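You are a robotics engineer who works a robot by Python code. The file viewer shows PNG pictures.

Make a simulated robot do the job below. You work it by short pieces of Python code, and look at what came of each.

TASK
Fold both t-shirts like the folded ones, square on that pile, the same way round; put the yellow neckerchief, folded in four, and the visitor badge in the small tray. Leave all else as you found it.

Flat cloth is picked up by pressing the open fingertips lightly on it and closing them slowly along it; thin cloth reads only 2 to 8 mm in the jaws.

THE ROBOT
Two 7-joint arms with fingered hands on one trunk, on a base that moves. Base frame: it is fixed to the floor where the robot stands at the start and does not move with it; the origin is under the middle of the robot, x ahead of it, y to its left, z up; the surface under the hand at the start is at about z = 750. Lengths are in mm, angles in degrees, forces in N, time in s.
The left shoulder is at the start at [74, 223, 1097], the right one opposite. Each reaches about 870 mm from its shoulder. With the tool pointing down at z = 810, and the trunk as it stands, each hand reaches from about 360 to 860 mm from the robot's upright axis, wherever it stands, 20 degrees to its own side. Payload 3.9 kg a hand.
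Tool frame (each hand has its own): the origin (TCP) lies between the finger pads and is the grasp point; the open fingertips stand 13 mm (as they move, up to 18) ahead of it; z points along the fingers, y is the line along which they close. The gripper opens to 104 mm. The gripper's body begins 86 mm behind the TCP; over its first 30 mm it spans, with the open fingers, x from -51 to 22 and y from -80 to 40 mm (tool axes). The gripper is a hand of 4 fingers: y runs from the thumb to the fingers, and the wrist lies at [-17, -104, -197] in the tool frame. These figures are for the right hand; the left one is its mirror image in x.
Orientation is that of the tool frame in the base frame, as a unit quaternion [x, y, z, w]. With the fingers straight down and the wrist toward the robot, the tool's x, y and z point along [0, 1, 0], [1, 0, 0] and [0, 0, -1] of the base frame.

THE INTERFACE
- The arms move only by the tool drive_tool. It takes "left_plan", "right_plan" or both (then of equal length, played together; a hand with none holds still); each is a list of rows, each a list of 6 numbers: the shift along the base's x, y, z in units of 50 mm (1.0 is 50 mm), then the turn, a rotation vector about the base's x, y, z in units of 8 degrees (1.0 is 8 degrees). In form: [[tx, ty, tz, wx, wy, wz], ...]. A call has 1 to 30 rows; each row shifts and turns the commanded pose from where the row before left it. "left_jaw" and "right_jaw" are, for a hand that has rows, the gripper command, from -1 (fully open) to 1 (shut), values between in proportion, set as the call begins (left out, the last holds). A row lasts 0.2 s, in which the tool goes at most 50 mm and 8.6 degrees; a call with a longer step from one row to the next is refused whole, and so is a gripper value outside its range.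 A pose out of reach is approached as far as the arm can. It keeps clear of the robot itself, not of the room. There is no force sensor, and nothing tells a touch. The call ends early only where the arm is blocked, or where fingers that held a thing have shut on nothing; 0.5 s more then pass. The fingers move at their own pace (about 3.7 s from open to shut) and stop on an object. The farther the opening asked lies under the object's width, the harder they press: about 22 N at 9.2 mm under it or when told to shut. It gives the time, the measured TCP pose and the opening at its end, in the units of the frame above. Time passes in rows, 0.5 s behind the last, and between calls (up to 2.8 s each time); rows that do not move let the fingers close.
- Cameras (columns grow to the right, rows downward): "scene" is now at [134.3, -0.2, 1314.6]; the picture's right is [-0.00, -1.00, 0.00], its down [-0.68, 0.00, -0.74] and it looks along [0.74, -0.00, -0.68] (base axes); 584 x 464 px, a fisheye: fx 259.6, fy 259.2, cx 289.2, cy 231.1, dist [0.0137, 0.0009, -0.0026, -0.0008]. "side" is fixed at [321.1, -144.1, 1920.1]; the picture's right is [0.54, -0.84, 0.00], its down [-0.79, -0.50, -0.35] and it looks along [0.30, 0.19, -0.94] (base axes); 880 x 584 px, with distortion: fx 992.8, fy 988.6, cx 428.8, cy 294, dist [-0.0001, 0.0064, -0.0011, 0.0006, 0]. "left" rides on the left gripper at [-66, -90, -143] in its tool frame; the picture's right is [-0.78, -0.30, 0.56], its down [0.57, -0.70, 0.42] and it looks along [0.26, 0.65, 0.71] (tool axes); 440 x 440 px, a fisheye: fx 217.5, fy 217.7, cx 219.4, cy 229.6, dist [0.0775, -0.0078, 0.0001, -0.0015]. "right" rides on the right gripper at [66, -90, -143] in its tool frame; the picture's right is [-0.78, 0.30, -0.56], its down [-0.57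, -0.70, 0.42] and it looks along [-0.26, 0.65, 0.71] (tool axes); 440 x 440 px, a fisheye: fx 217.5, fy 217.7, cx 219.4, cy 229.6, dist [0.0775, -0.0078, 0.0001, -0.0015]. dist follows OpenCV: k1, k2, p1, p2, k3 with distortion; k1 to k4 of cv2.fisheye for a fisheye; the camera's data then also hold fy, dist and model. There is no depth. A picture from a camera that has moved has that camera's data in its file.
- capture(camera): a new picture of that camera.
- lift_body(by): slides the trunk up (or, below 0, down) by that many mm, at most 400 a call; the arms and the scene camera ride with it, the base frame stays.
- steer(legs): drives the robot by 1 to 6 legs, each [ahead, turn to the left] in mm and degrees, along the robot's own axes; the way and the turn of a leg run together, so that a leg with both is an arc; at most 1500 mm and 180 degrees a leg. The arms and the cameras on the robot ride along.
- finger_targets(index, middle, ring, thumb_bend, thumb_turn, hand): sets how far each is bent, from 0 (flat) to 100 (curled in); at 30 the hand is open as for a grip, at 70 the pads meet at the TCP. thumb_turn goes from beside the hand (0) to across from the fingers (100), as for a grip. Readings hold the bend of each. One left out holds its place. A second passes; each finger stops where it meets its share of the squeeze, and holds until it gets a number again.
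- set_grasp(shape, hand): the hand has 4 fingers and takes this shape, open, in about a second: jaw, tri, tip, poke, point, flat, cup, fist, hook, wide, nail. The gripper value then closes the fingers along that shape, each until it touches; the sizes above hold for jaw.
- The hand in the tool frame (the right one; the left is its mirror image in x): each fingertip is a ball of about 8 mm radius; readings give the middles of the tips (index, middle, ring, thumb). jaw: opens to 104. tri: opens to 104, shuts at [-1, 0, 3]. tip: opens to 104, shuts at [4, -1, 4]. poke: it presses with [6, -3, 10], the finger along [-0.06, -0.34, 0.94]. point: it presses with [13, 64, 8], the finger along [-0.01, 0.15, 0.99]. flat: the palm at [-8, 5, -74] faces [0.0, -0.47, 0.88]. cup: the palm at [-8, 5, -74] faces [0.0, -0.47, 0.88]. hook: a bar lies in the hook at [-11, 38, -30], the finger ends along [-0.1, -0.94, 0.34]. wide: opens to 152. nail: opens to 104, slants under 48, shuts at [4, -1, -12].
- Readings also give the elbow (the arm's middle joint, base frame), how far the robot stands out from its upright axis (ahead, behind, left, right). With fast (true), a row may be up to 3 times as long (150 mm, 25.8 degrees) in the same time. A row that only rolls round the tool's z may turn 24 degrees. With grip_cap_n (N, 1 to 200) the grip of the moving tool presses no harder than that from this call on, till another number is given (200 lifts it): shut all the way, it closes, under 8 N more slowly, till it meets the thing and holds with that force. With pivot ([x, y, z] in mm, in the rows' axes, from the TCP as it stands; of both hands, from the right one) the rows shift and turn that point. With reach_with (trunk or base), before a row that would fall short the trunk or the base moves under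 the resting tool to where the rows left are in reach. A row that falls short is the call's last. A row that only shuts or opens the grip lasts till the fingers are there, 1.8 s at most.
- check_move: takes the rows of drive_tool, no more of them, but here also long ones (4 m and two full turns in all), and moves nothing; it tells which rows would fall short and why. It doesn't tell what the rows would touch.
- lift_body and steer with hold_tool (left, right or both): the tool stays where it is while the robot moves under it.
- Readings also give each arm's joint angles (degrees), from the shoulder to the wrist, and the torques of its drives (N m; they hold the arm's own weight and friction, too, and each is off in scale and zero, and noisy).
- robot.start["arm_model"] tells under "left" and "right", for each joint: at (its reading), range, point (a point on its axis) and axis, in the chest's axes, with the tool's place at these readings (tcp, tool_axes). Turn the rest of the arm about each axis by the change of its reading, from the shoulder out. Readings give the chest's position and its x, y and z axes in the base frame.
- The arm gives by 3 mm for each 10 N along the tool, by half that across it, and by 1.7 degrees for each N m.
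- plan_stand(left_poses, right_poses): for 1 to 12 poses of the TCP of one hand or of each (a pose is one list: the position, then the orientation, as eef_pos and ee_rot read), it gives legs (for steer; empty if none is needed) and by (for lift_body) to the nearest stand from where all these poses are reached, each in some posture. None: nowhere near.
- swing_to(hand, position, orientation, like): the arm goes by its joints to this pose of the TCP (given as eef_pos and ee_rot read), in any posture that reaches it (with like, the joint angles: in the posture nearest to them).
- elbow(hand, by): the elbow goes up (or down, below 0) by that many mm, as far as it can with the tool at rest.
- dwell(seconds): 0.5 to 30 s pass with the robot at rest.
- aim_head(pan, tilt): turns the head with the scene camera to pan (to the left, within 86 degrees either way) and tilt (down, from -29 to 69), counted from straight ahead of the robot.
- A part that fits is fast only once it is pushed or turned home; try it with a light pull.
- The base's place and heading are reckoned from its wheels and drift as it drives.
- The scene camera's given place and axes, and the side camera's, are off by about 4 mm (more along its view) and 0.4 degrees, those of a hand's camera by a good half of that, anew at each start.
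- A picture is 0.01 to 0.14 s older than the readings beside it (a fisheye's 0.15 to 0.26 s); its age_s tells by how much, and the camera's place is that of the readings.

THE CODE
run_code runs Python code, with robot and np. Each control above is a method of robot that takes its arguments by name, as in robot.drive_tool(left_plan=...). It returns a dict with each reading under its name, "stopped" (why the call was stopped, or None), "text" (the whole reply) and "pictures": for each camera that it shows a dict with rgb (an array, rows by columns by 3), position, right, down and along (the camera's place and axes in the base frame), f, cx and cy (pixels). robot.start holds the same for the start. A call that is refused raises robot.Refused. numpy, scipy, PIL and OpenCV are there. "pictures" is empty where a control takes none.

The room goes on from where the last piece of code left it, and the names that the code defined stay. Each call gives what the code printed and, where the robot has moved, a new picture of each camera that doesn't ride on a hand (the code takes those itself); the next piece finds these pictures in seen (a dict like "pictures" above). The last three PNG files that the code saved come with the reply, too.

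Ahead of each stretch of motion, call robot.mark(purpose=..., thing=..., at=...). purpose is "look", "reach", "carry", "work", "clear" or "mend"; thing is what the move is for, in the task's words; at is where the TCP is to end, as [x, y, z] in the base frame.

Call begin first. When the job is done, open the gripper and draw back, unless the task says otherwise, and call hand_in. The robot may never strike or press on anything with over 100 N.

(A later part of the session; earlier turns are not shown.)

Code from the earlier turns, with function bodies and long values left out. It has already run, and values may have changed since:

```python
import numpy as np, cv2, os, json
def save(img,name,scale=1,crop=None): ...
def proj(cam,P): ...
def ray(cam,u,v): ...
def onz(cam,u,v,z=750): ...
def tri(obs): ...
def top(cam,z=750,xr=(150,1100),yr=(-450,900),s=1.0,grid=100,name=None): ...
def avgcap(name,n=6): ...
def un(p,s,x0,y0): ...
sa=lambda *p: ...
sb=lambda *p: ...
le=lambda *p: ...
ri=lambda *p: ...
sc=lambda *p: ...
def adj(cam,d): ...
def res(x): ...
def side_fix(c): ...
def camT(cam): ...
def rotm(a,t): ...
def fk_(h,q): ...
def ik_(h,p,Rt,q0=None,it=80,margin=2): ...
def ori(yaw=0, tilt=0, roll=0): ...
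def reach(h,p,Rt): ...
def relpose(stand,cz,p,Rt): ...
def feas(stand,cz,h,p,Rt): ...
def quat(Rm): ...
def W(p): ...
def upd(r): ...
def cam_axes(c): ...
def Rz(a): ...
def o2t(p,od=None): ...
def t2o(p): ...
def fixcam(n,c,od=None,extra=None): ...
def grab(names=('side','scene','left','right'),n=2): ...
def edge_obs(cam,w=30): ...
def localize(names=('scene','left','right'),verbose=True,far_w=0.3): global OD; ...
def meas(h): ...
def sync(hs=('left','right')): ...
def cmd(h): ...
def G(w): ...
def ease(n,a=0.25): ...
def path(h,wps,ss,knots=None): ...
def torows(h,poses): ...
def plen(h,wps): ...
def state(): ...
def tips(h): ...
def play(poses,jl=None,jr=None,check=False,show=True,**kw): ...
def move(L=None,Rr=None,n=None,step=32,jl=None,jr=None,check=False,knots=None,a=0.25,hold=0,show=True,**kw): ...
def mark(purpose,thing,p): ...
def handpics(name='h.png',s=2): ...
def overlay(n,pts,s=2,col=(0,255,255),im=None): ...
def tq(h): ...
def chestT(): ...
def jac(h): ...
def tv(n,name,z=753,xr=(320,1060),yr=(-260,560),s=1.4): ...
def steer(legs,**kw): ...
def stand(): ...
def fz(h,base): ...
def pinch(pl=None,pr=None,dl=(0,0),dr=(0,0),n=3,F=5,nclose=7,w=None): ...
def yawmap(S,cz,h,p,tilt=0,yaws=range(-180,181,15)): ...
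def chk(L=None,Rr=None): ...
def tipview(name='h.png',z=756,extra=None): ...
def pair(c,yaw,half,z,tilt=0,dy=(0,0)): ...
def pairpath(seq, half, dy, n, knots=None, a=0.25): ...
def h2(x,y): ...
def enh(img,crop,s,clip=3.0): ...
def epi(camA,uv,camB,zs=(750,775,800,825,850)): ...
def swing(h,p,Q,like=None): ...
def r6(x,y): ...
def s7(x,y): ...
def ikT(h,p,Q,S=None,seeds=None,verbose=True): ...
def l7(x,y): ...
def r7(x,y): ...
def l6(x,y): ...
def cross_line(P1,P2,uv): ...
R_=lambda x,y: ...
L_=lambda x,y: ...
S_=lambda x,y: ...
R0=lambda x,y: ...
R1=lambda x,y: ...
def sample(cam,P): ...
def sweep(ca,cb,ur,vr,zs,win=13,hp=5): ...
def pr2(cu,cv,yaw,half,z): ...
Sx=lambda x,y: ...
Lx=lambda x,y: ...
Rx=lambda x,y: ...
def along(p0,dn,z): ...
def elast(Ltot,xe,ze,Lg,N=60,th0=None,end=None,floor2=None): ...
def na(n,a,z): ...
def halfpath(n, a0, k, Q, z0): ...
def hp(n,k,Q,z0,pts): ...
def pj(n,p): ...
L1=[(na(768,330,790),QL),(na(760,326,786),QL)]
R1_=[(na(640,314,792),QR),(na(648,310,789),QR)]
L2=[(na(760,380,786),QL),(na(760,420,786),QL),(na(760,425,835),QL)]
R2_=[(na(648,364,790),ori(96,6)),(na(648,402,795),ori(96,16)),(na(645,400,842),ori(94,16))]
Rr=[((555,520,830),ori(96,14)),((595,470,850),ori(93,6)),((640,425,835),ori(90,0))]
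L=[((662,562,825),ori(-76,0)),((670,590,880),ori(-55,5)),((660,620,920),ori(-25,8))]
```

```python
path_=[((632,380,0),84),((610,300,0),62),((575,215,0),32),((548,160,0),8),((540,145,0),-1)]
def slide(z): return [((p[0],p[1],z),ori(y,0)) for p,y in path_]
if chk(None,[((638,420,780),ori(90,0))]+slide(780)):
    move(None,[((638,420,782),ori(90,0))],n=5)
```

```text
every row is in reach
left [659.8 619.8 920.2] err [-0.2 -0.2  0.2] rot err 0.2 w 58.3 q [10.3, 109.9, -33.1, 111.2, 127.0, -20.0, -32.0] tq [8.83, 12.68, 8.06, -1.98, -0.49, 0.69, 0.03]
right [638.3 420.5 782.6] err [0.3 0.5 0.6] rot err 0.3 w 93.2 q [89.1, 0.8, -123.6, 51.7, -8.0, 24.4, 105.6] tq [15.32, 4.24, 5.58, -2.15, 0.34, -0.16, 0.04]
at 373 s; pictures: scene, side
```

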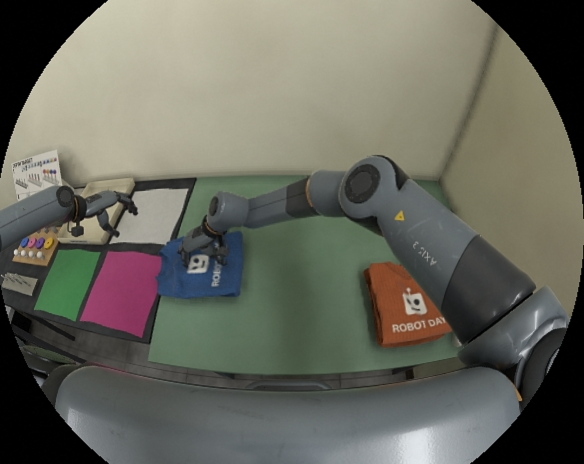

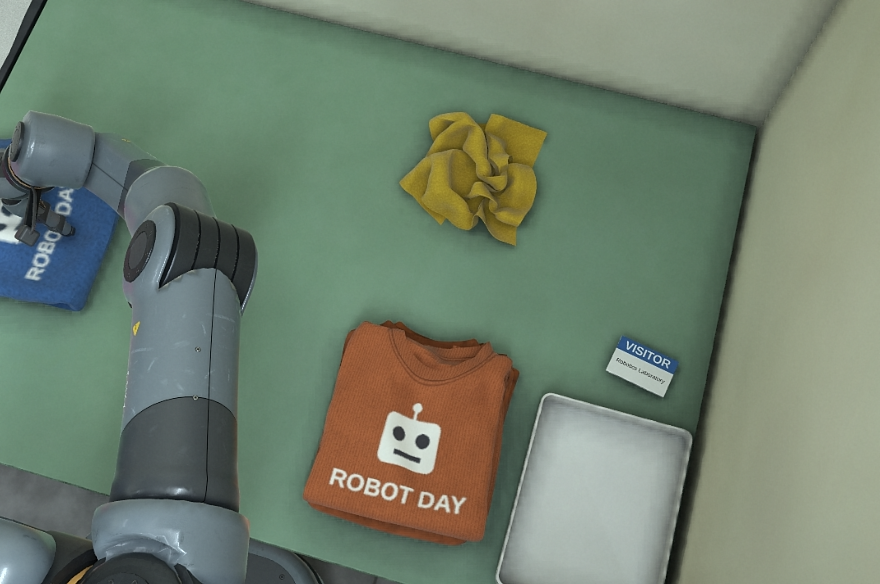

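```python
import inspect
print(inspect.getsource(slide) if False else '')
C=grab(['side','scene'],2)
print(state())
save(C['side']['rgb'],'side.png',1.3)
save(C['scene']['rgb'],'scene.png',1.8)
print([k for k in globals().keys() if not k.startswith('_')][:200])
```

```text
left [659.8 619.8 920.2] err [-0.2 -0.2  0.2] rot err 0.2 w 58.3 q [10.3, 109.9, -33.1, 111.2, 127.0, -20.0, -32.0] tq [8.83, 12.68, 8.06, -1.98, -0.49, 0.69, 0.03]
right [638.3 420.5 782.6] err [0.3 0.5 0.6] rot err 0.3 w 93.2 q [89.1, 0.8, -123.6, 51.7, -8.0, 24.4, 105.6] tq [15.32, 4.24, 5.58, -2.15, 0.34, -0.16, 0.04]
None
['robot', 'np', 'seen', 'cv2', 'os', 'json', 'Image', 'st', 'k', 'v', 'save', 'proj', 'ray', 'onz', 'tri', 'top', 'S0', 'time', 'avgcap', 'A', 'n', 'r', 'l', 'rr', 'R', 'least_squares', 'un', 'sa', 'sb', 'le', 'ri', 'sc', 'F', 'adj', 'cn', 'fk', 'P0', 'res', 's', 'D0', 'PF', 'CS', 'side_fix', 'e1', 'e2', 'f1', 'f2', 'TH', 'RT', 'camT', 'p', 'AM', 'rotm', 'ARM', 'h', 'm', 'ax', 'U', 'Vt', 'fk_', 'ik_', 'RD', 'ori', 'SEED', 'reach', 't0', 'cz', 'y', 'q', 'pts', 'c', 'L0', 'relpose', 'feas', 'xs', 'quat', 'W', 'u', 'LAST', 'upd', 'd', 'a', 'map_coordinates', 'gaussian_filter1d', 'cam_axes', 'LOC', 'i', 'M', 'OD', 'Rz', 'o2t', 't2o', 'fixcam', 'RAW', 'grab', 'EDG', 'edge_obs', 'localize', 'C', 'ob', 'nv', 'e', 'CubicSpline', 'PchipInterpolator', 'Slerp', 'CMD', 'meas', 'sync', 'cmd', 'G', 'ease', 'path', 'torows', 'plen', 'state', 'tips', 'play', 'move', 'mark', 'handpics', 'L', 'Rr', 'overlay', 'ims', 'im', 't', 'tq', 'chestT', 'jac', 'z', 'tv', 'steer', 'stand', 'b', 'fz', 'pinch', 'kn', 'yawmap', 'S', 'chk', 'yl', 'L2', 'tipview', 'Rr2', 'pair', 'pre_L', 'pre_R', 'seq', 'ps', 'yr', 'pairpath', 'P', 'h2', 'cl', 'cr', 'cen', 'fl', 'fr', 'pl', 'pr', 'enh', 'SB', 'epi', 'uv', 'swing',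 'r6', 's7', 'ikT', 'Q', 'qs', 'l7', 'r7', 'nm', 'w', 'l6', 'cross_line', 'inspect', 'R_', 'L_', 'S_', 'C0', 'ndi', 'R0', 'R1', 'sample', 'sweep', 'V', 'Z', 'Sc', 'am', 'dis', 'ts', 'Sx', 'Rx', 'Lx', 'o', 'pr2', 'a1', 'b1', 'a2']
at 373 s; pictures: side.png, scene.png
```

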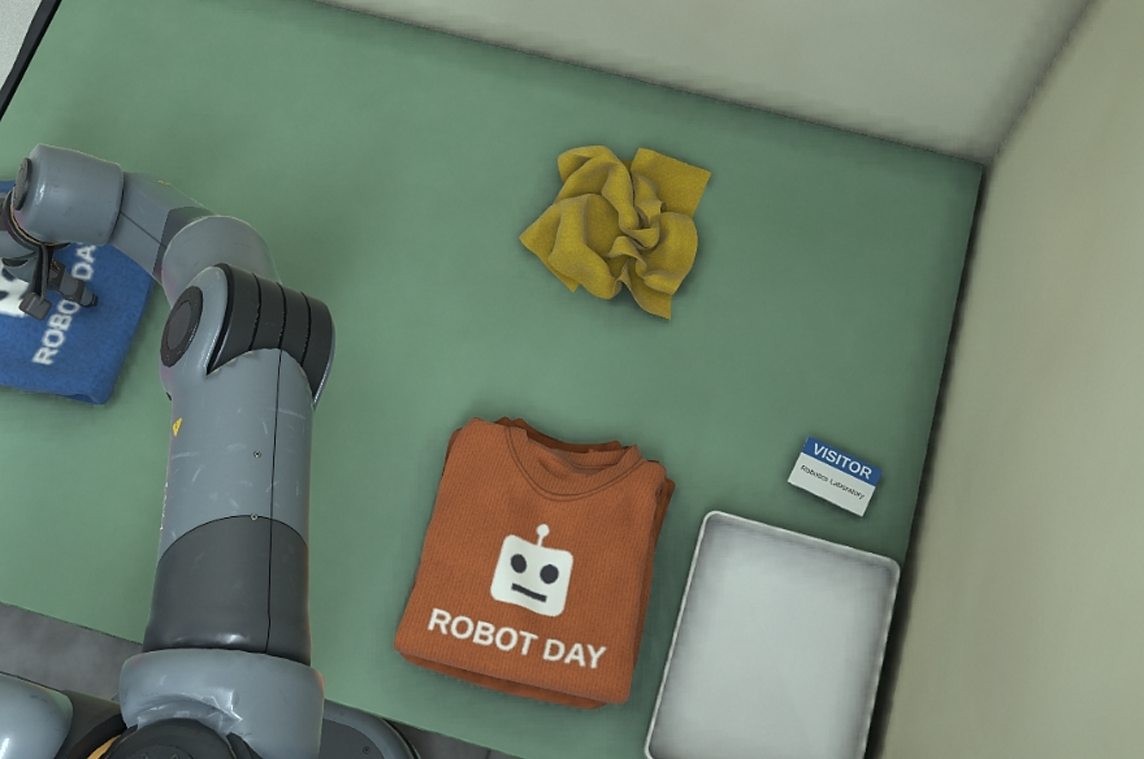

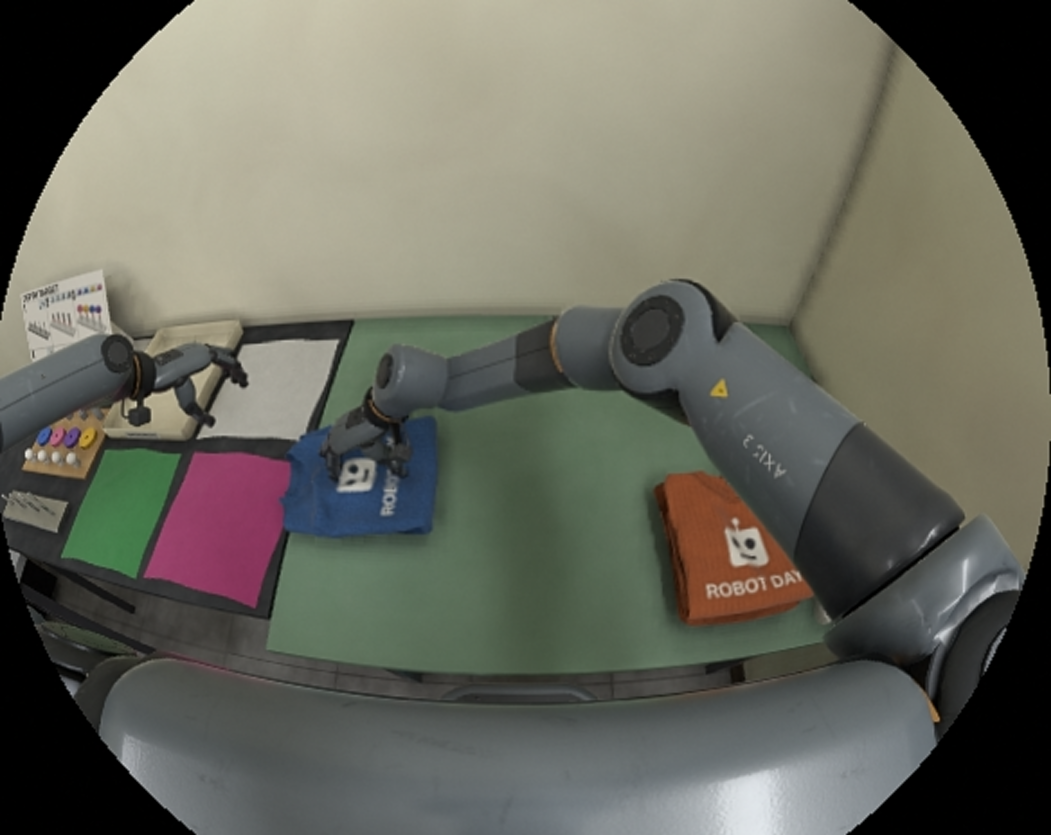

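```python
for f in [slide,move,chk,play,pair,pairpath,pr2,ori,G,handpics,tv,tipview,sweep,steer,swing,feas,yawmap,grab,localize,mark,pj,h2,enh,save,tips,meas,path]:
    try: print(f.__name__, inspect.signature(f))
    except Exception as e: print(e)
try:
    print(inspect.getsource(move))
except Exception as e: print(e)
print([ (np.round(p,0)) for p,Q in slide(780)])
print(tips('right'))
handpics('h.png')
```

```text
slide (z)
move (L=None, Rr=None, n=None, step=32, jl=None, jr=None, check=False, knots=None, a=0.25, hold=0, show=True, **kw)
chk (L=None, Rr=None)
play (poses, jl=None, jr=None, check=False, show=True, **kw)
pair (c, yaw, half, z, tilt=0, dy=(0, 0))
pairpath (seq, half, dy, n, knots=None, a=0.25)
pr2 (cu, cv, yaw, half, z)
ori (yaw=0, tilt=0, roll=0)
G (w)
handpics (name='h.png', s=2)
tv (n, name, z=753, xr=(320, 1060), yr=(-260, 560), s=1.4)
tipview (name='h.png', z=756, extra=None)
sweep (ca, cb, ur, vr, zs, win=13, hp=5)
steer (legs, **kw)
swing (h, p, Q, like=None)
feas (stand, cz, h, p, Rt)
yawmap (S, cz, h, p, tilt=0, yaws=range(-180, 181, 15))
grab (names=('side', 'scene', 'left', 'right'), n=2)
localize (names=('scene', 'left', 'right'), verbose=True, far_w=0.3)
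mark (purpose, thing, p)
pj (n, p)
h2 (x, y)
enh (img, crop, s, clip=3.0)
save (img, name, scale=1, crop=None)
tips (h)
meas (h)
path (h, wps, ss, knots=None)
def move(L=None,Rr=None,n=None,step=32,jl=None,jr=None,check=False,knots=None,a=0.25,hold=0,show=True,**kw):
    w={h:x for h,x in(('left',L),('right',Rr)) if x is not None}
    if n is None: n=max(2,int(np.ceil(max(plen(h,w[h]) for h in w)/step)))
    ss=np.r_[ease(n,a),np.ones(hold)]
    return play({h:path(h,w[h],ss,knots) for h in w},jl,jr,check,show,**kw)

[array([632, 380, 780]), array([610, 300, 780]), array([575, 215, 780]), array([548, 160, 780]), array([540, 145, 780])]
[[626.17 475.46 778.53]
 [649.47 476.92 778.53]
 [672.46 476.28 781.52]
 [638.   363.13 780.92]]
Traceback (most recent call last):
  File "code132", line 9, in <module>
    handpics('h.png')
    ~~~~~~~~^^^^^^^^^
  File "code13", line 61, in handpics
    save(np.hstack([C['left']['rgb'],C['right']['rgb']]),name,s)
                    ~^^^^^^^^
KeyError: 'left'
at 373 s; pictures: none, as the robot has not moved
```

```python
mark('carry','blue t-shirt',(540,145,780))
move(Rr=[((638,419,779.5),ori(90,0))],n=2)
wp=slide(779.5)
move(Rr=wp[:2],step=22)
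C=grab()
save(C['side']['rgb'],'side.png',1.3)
save(C['scene']['rgb'],'scene.png',1.8)
handpics('h.png')
```

```text
left [659.8 619.6 920.3] err [-0.2 -0.4  0.3] rot err 0.2 w 58.3 q [10.3, 109.9, -33.1, 111.2, 127.0, -20.0, -32.0] tq [8.89, 12.91, 8.11, -1.91, -0.49, 0.69, 0.05]
right [638.1 419.7 780.5] err [0.1 0.7 1. ] rot err 0.3 w 93.2 q [88.7, 0.8, -123.5, 51.8, -8.1, 24.1, 105.4] tq [14.66, 4.21, 4.85, -1.97, 0.18, -0.06, 0.0]
left [659.9 620.1 919.9] err [-0.1  0.1 -0.1] rot err 0.2 w 58.3 q [10.3, 109.9, -33.1, 111.2, 127.0, -20.0, -32.0] tq [8.74, 13.23, 8.1, -1.98, -0.37, 0.67, 0.0]
right [610.  300.4 780.5] err [-0.   0.4  1. ] rot err 0.2 w 92.5 q [98.4, 21.6, -131.5, 94.0, -6.4, -11.9, 123.2] tq [14.15, 4.4, 5.58, -0.31, -0.31, -0.24, 0.07]
at 376 s; pictures: scene, side, side.png, scene.png, h.png
```

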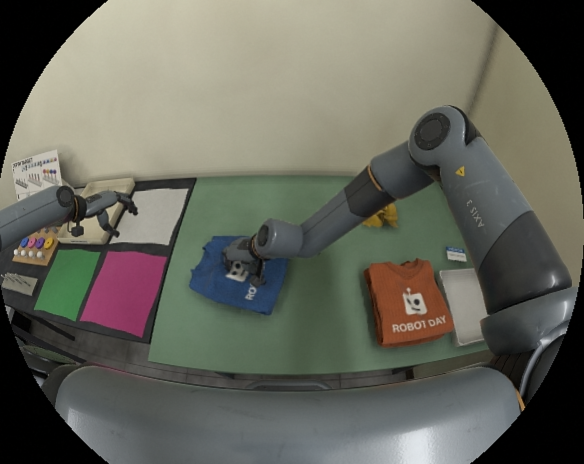

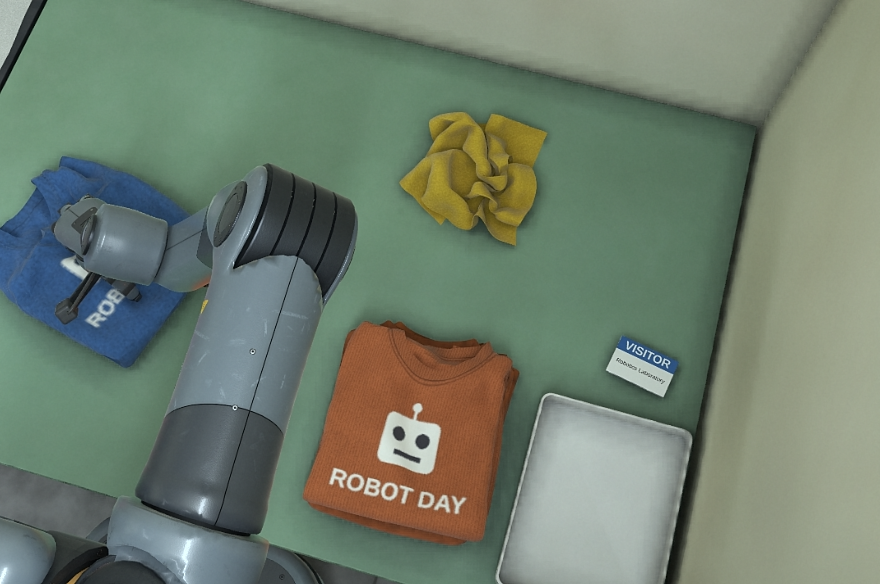

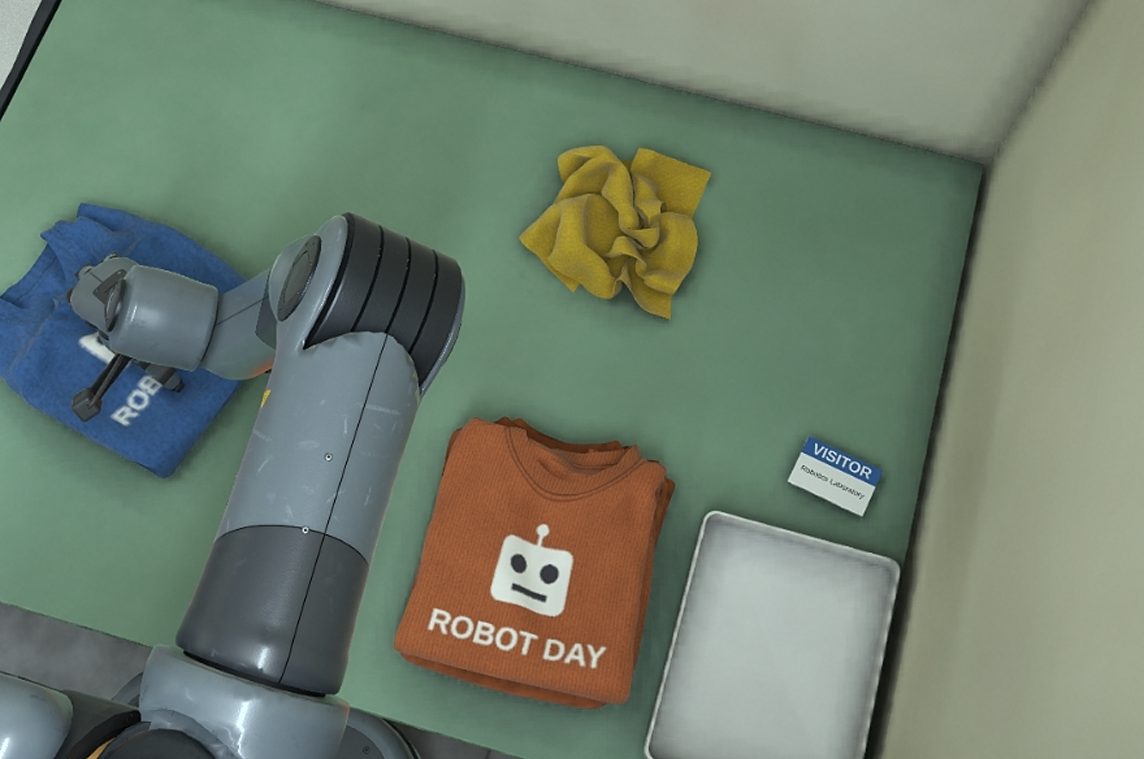

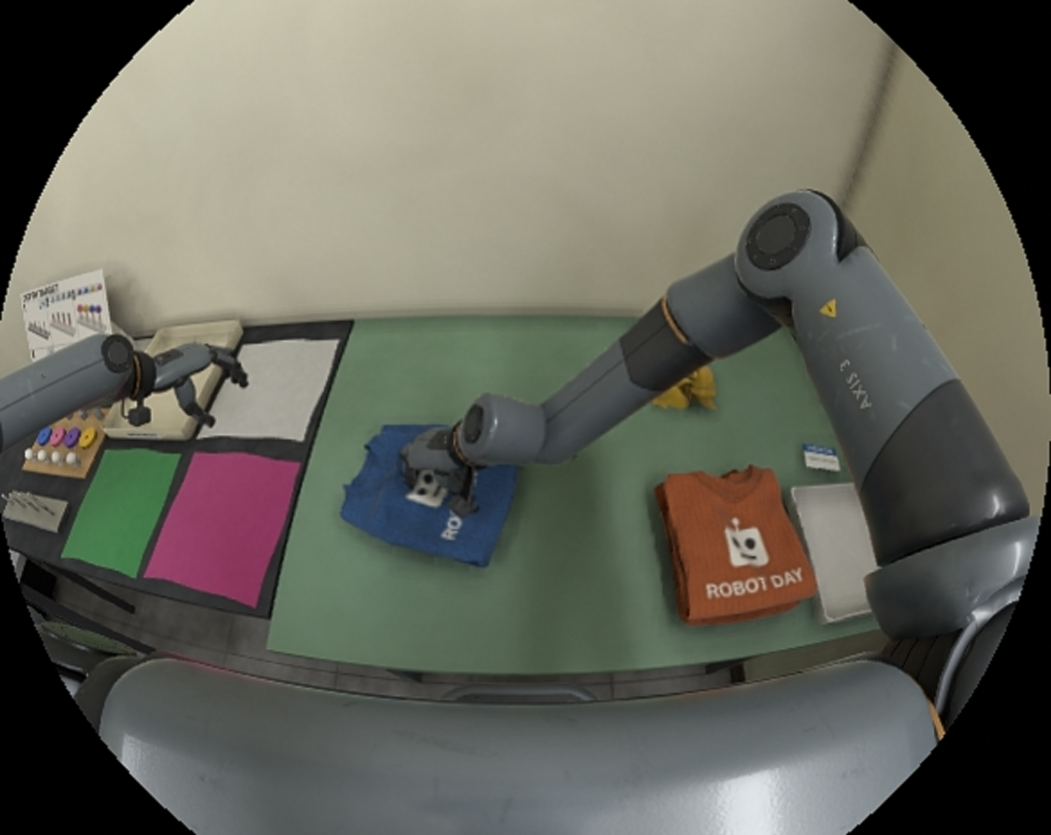

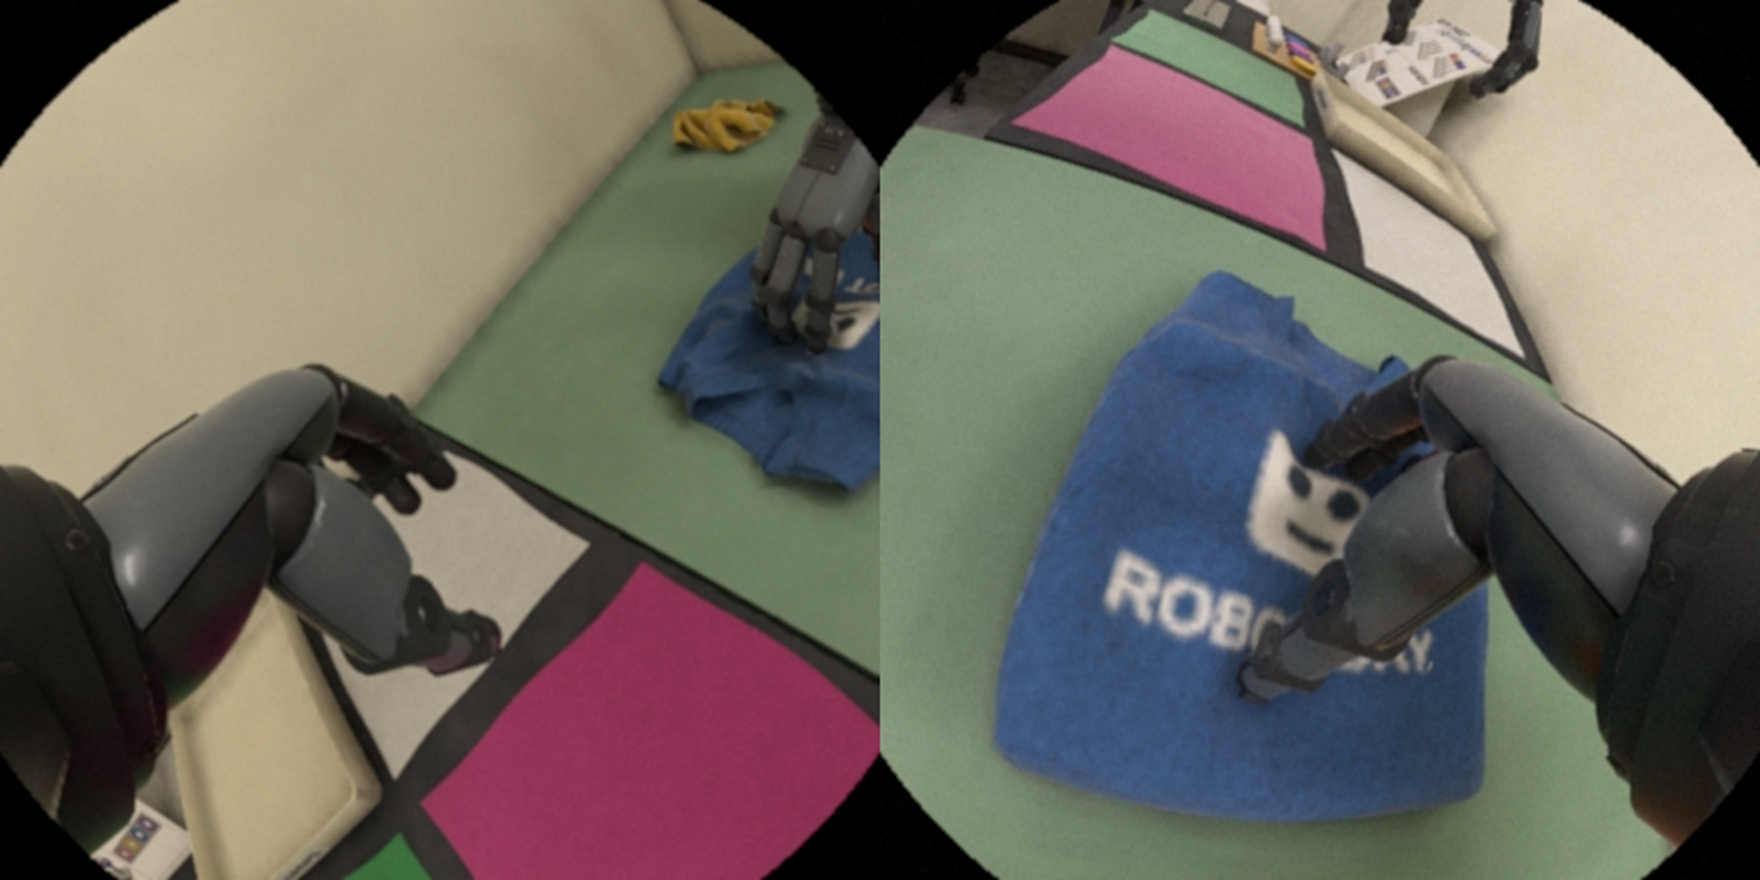

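```python
move(Rr=wp[2:],step=22)
C=grab()
save(C['scene']['rgb'],'scene.png',1.8)
tv('side','t.png',z=770,xr=(330,800),yr=(-280,360),s=2)
handpics('h.png')
```

```text
left [659.8 619.8 920.1] err [-0.2 -0.2  0.1] rot err 0.2 w 58.3 q [10.3, 110.0, -33.1, 111.2, 127.0, -20.0, -32.0] tq [9.0, 13.44, 8.07, -1.88, -0.46, 0.71, 0.04]
right [540.3 144.9 779.7] err [ 0.3 -0.1  0.2] rot err 0.3 w 92.9 q [82.9, 40.3, -126.1, 129.3, 16.2, -74.8, 137.2] tq [11.67, 2.49, 5.41, 3.64, -1.13, -0.55, 0.0]
at 380 s; pictures: scene, side, scene.png, t.png, h.png
```

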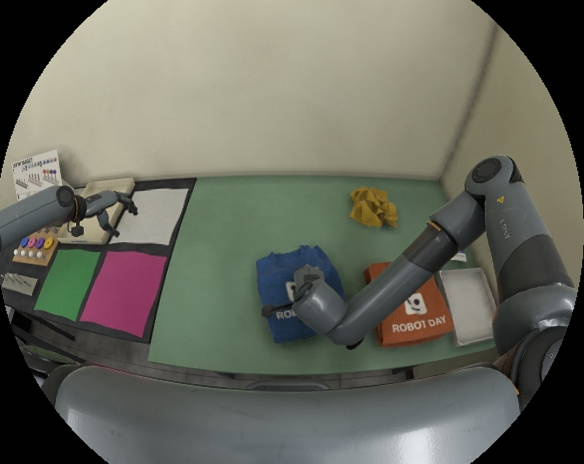

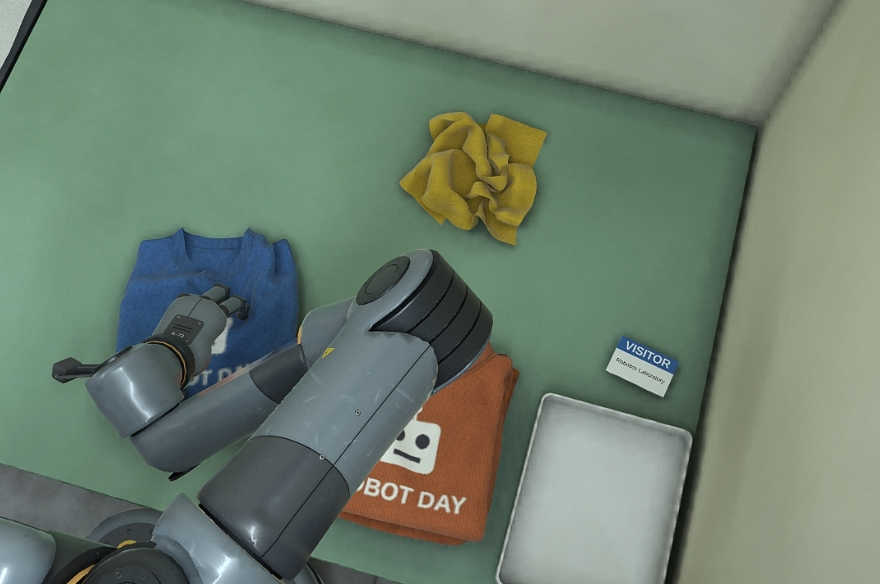

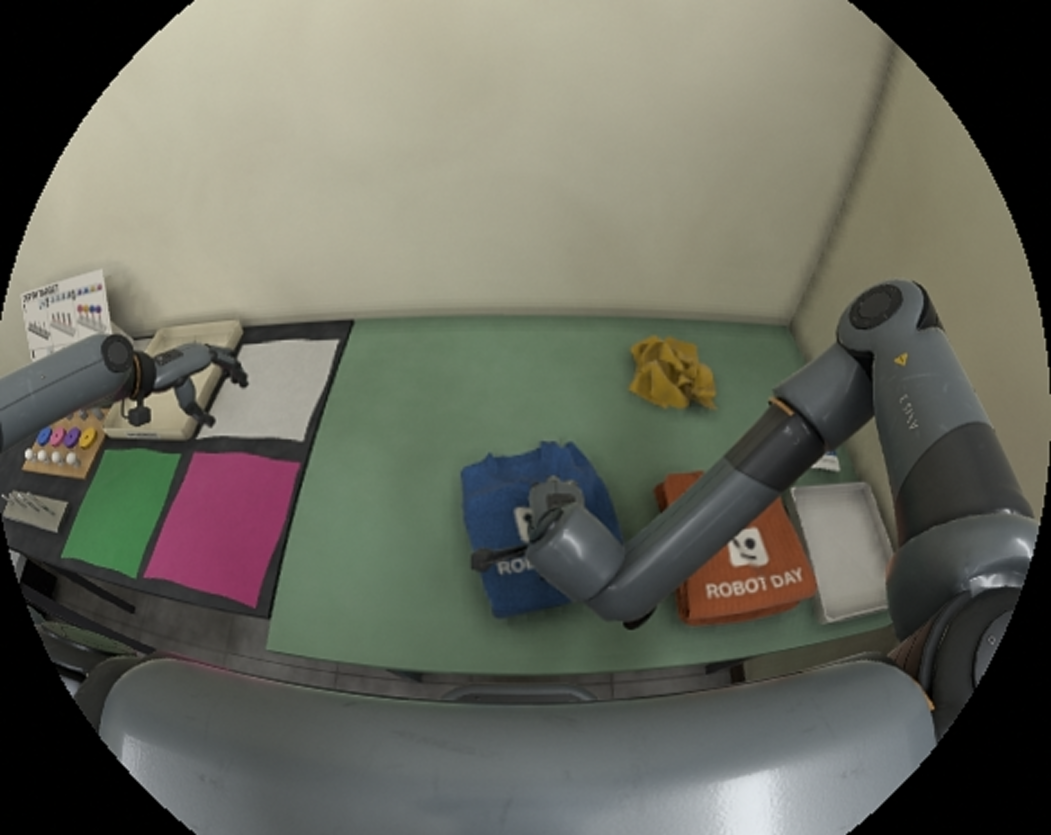

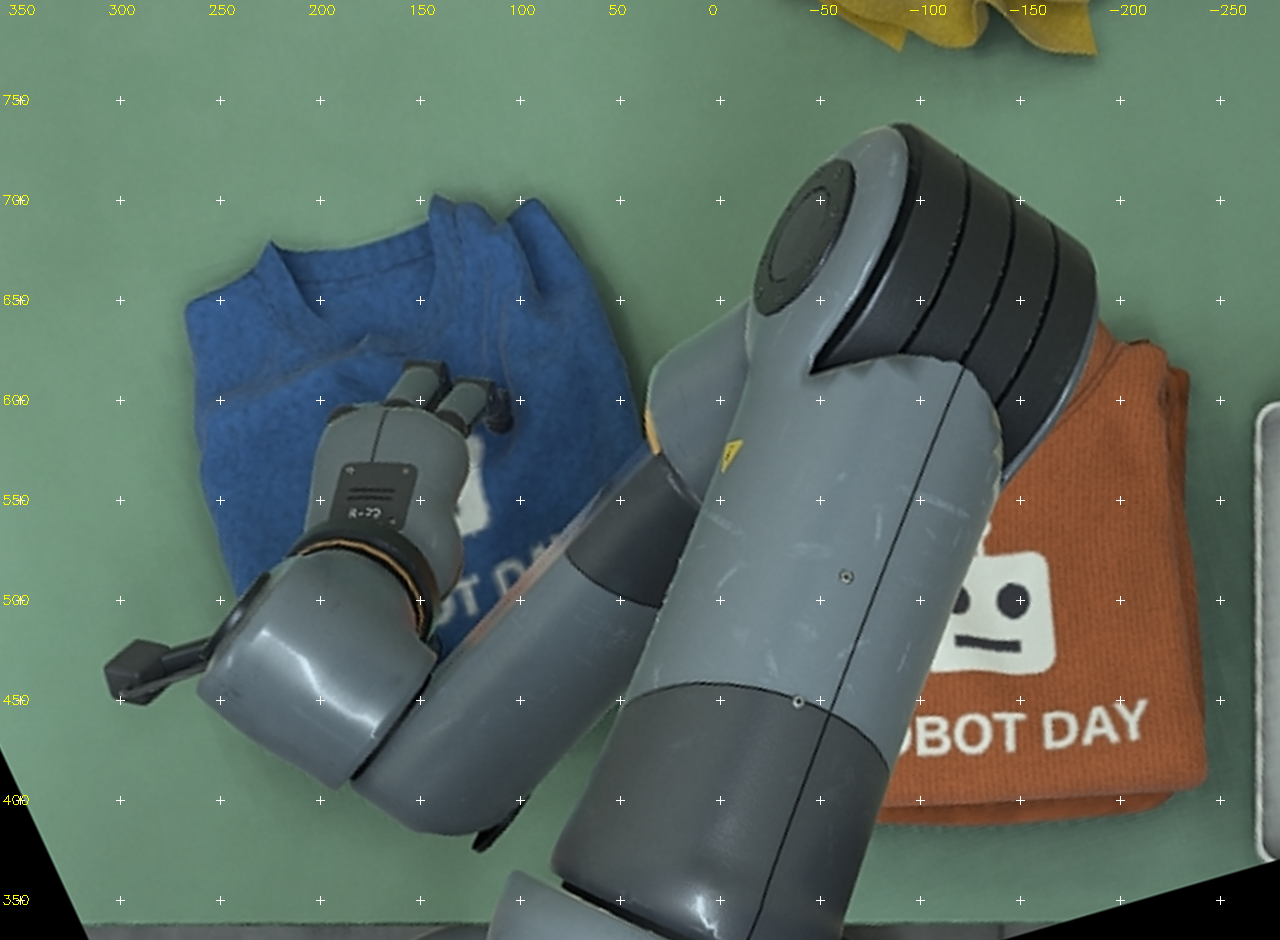

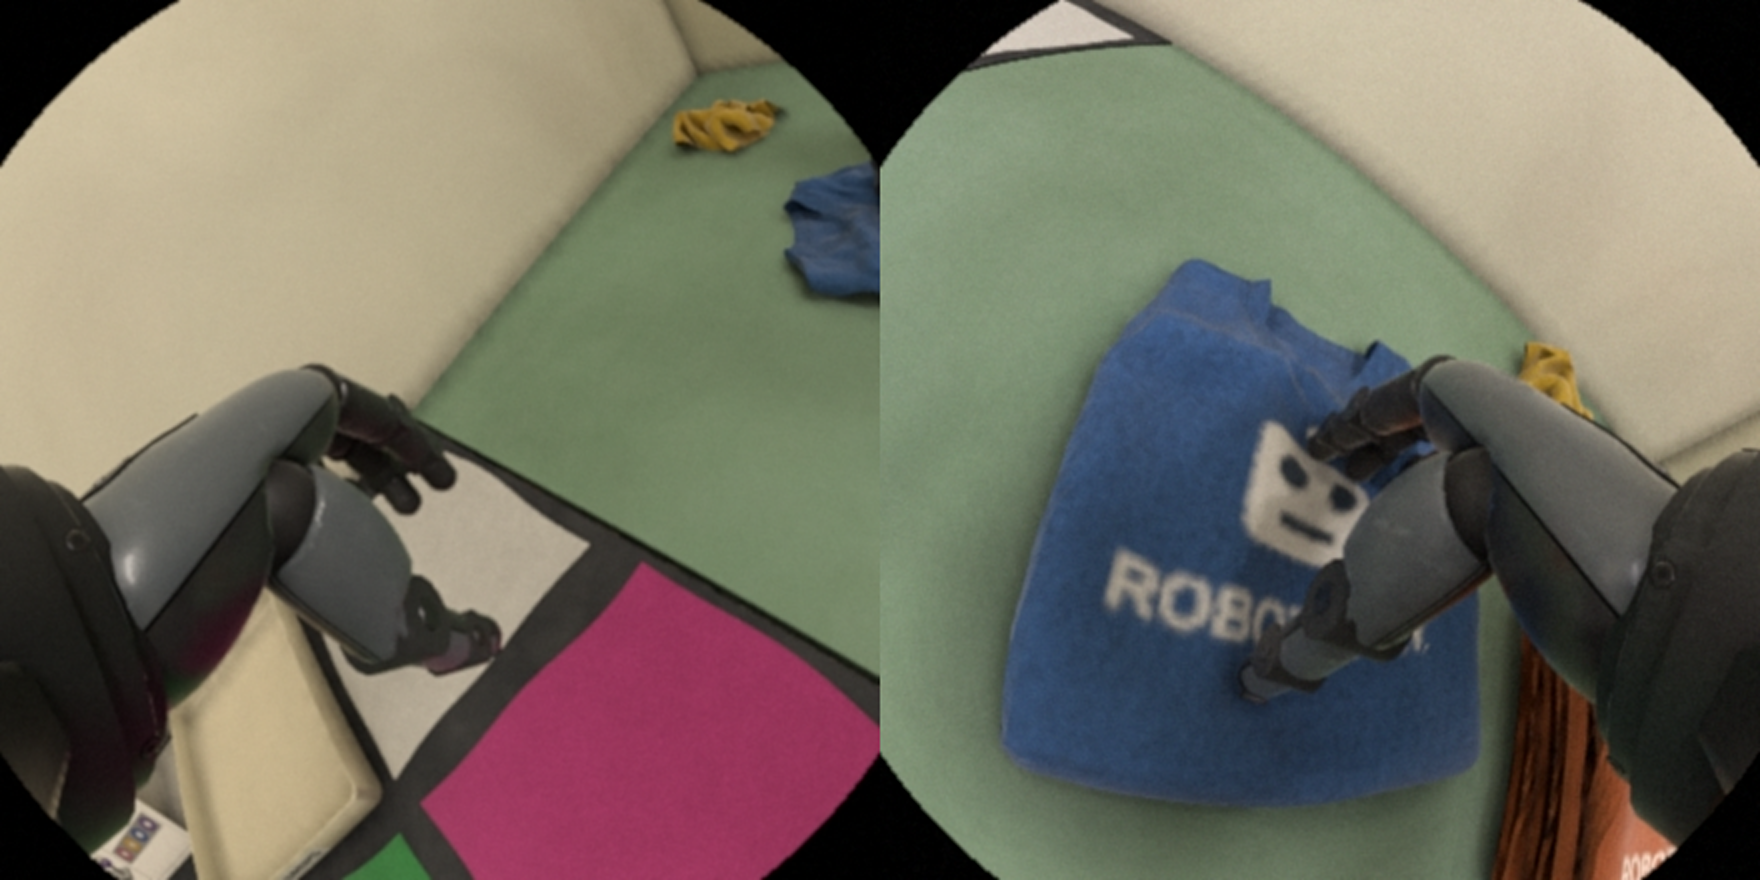

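```python
tv('right','t1.png',z=765,xr=(380,760),yr=(-60,330),s=2.5)
tv('scene','t2.png',z=765,xr=(380,760),yr=(-60,330),s=2.5)
save(enh(C['left']['rgb'],(360,60,440,180),8) if False else C['left']['rgb'],'l.png',6,(340,40,440,180))
print(stand())
for h in ('left','right'): print(h,[j['range'] for j in robot.start['arm_model'][h]['joints']] if 'joints' in robot.start['arm_model'][h] else robot.start['arm_model'][h].keys())
```

```text
[ 147.18  176.92    0.19 1187.1 ]
left dict_keys(['at', 'range', 'point', 'axis', 'slides', 'tcp', 'tool_axes'])
right dict_keys(['at', 'range', 'point', 'axis', 'slides', 'tcp', 'tool_axes'])
at 380 s; pictures: t1.png, t2.png, l.png
```

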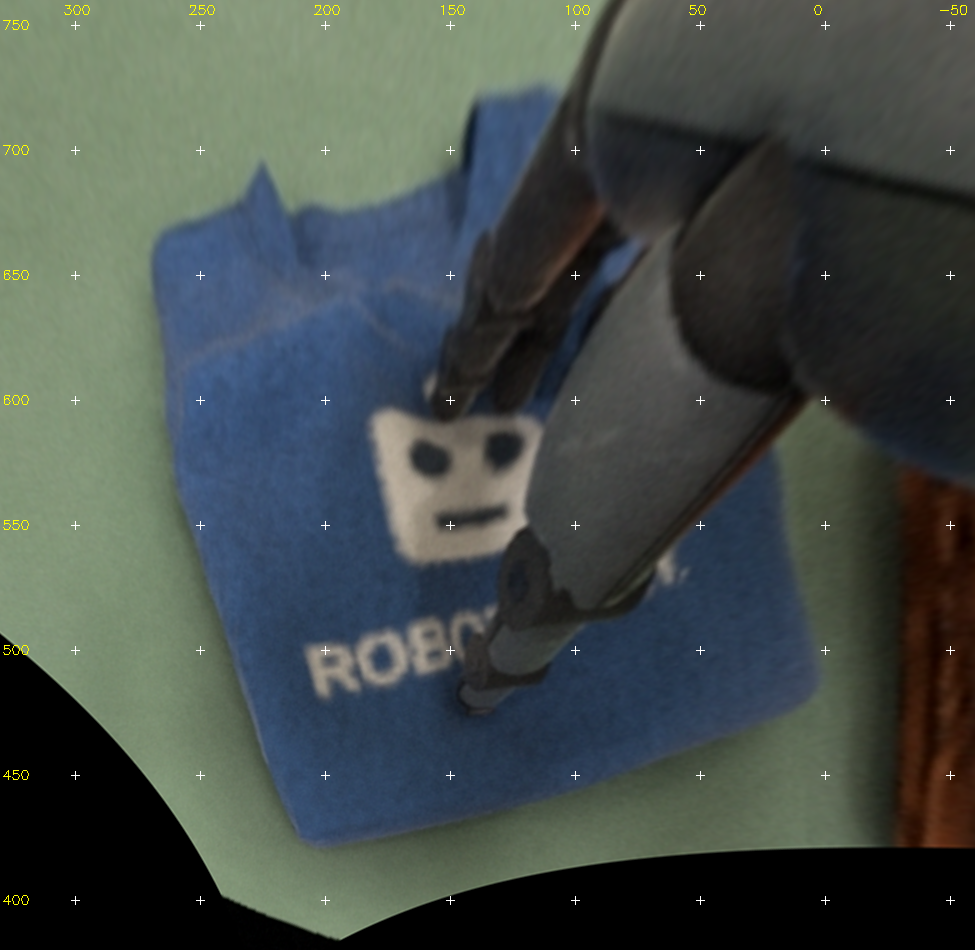

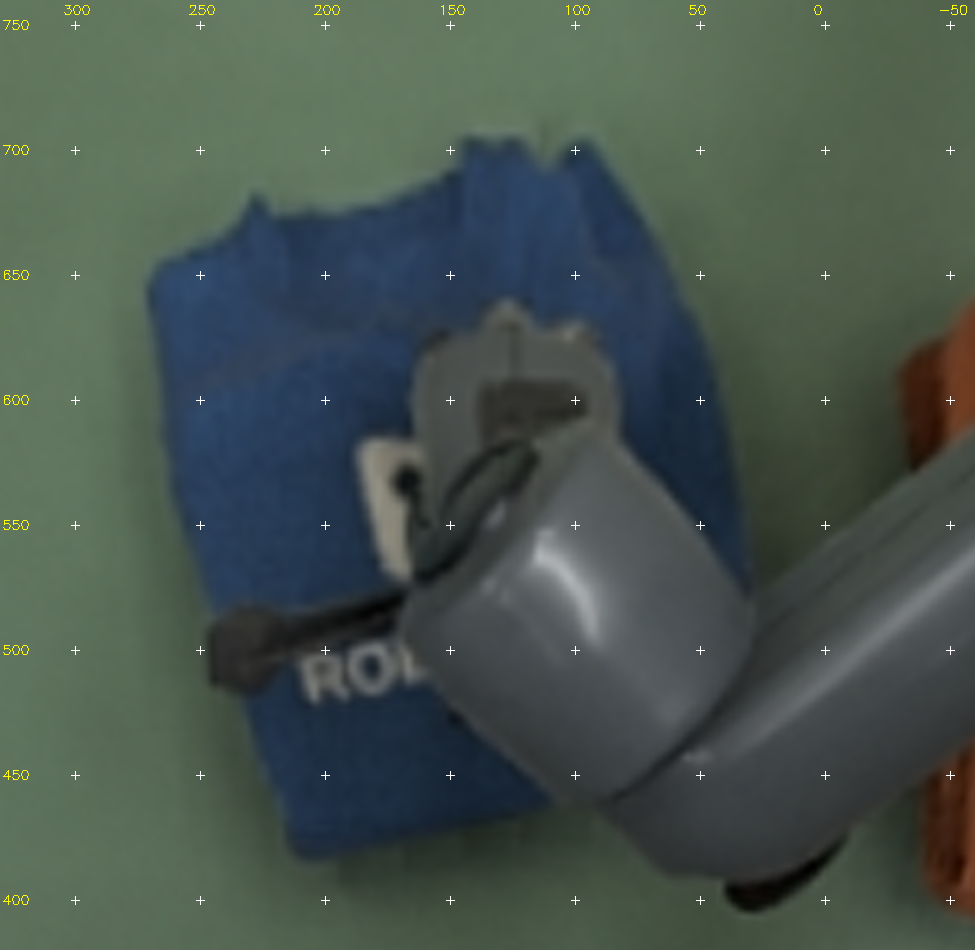

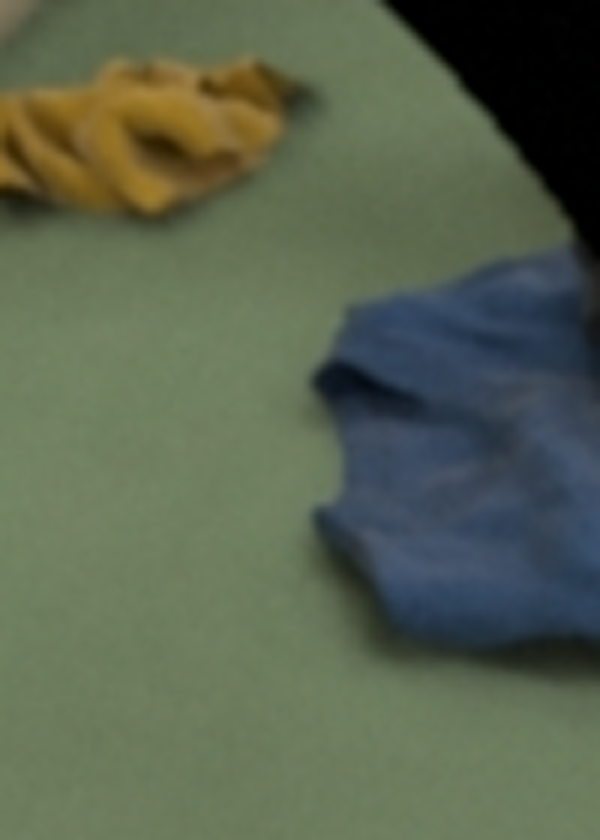

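```python
print(robot.start['arm_model']['right']['range'])
O=np.array([449,106.]); ya=np.radians(16); ea=np.array([np.cos(ya),np.sin(ya)]); el=np.array([-ea[1],ea[0]])
c=O+197*ea+2*el; print(c)
pl,pr=pair(c,16,68,815,0,(-13,15))
print(pl[0],pr[0])
print(chk([((650,450,900),ori(-15,4)),pl],[((545,143,812),ori(1,0)),pr]))
```

```text
[[-66.0, 170.0], [-23.0, 147.0], [-147.0, 147.0], [2.0, 144.0], [-164.0, 164.0], [-115.0, 115.0], [-172.0, 172.0]]
[637.82 162.22]
[np.float64(619.0739391926588), np.float64(227.58887781163116), 815] [np.float64(656.5606195837706), np.float64(96.8572871640198), 815]
every row is in reach
True
at 380 s; pictures: scene, side
```

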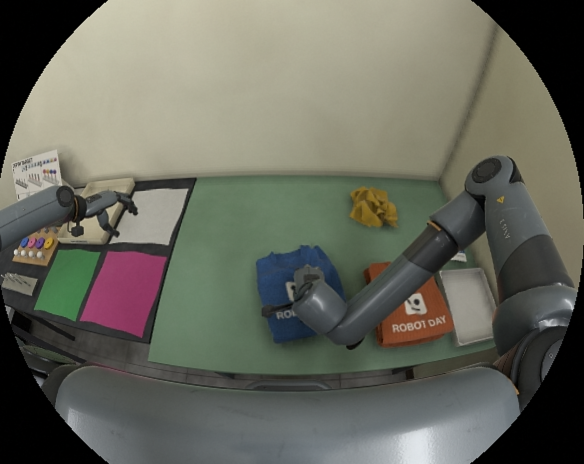

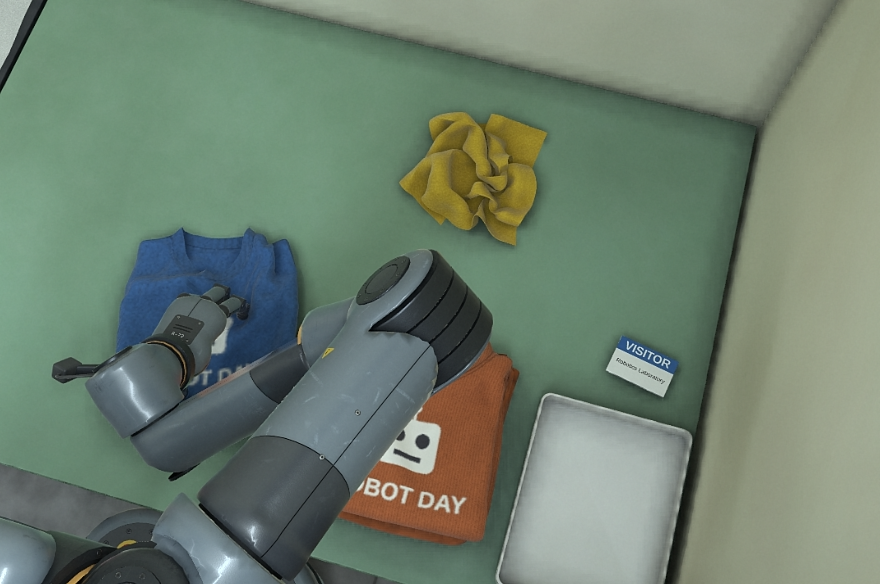

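```python
pl,pr=pair(c,16,70,815,0,(-13,15))
mark('reach','blue t-shirt',(638,162,766))
move(L=[((658,600,918),ori(-24,8)),((640,400,890),ori(-12,4)),pl],Rr=[((541,145,812),ori(0,0)),((600,115,830),ori(16,0)),pr],n=16,knots=[0,0.14,0.57,1],jl=G(62))
C=grab()
save(C['scene']['rgb'],'scene.png',1.8)
tipview('t.png',765)
handpics('h.png')
print(tips('left'));print(tips('right'))
```

```text
left [617.7 229.1 815.3] err [-0.8 -0.4  0.3] rot err 0.2 w 61.9 q [26.4, 39.3, -64.5, 121.0, 3.5, -85.3, 79.2] tq [10.38, 2.08, 6.12, 5.87, -1.41, 0.26, 0.0]
right [656.9  95.6 815. ] err [-0.2  0.7  0. ] rot err 0.2 w 92.5 q [88.1, 59.8, -125.4, 117.2, 11.3, -29.8, 99.9] tq [12.96, 3.55, 6.65, 1.6, -0.92, -0.14, 0.11]
[[655.89 221.6  810.85]
 [655.19 241.59 811.17]
 [654.95 263.91 814.4 ]
 [578.57 227.15 812.04]]
[[697.46 135.05 811.  ]
 [710.94 115.27 810.76]
 [722.33  95.29 813.72]
 [607.72  66.05 813.47]]
at 384 s; pictures: scene, side, scene.png, t.png, h.png
```

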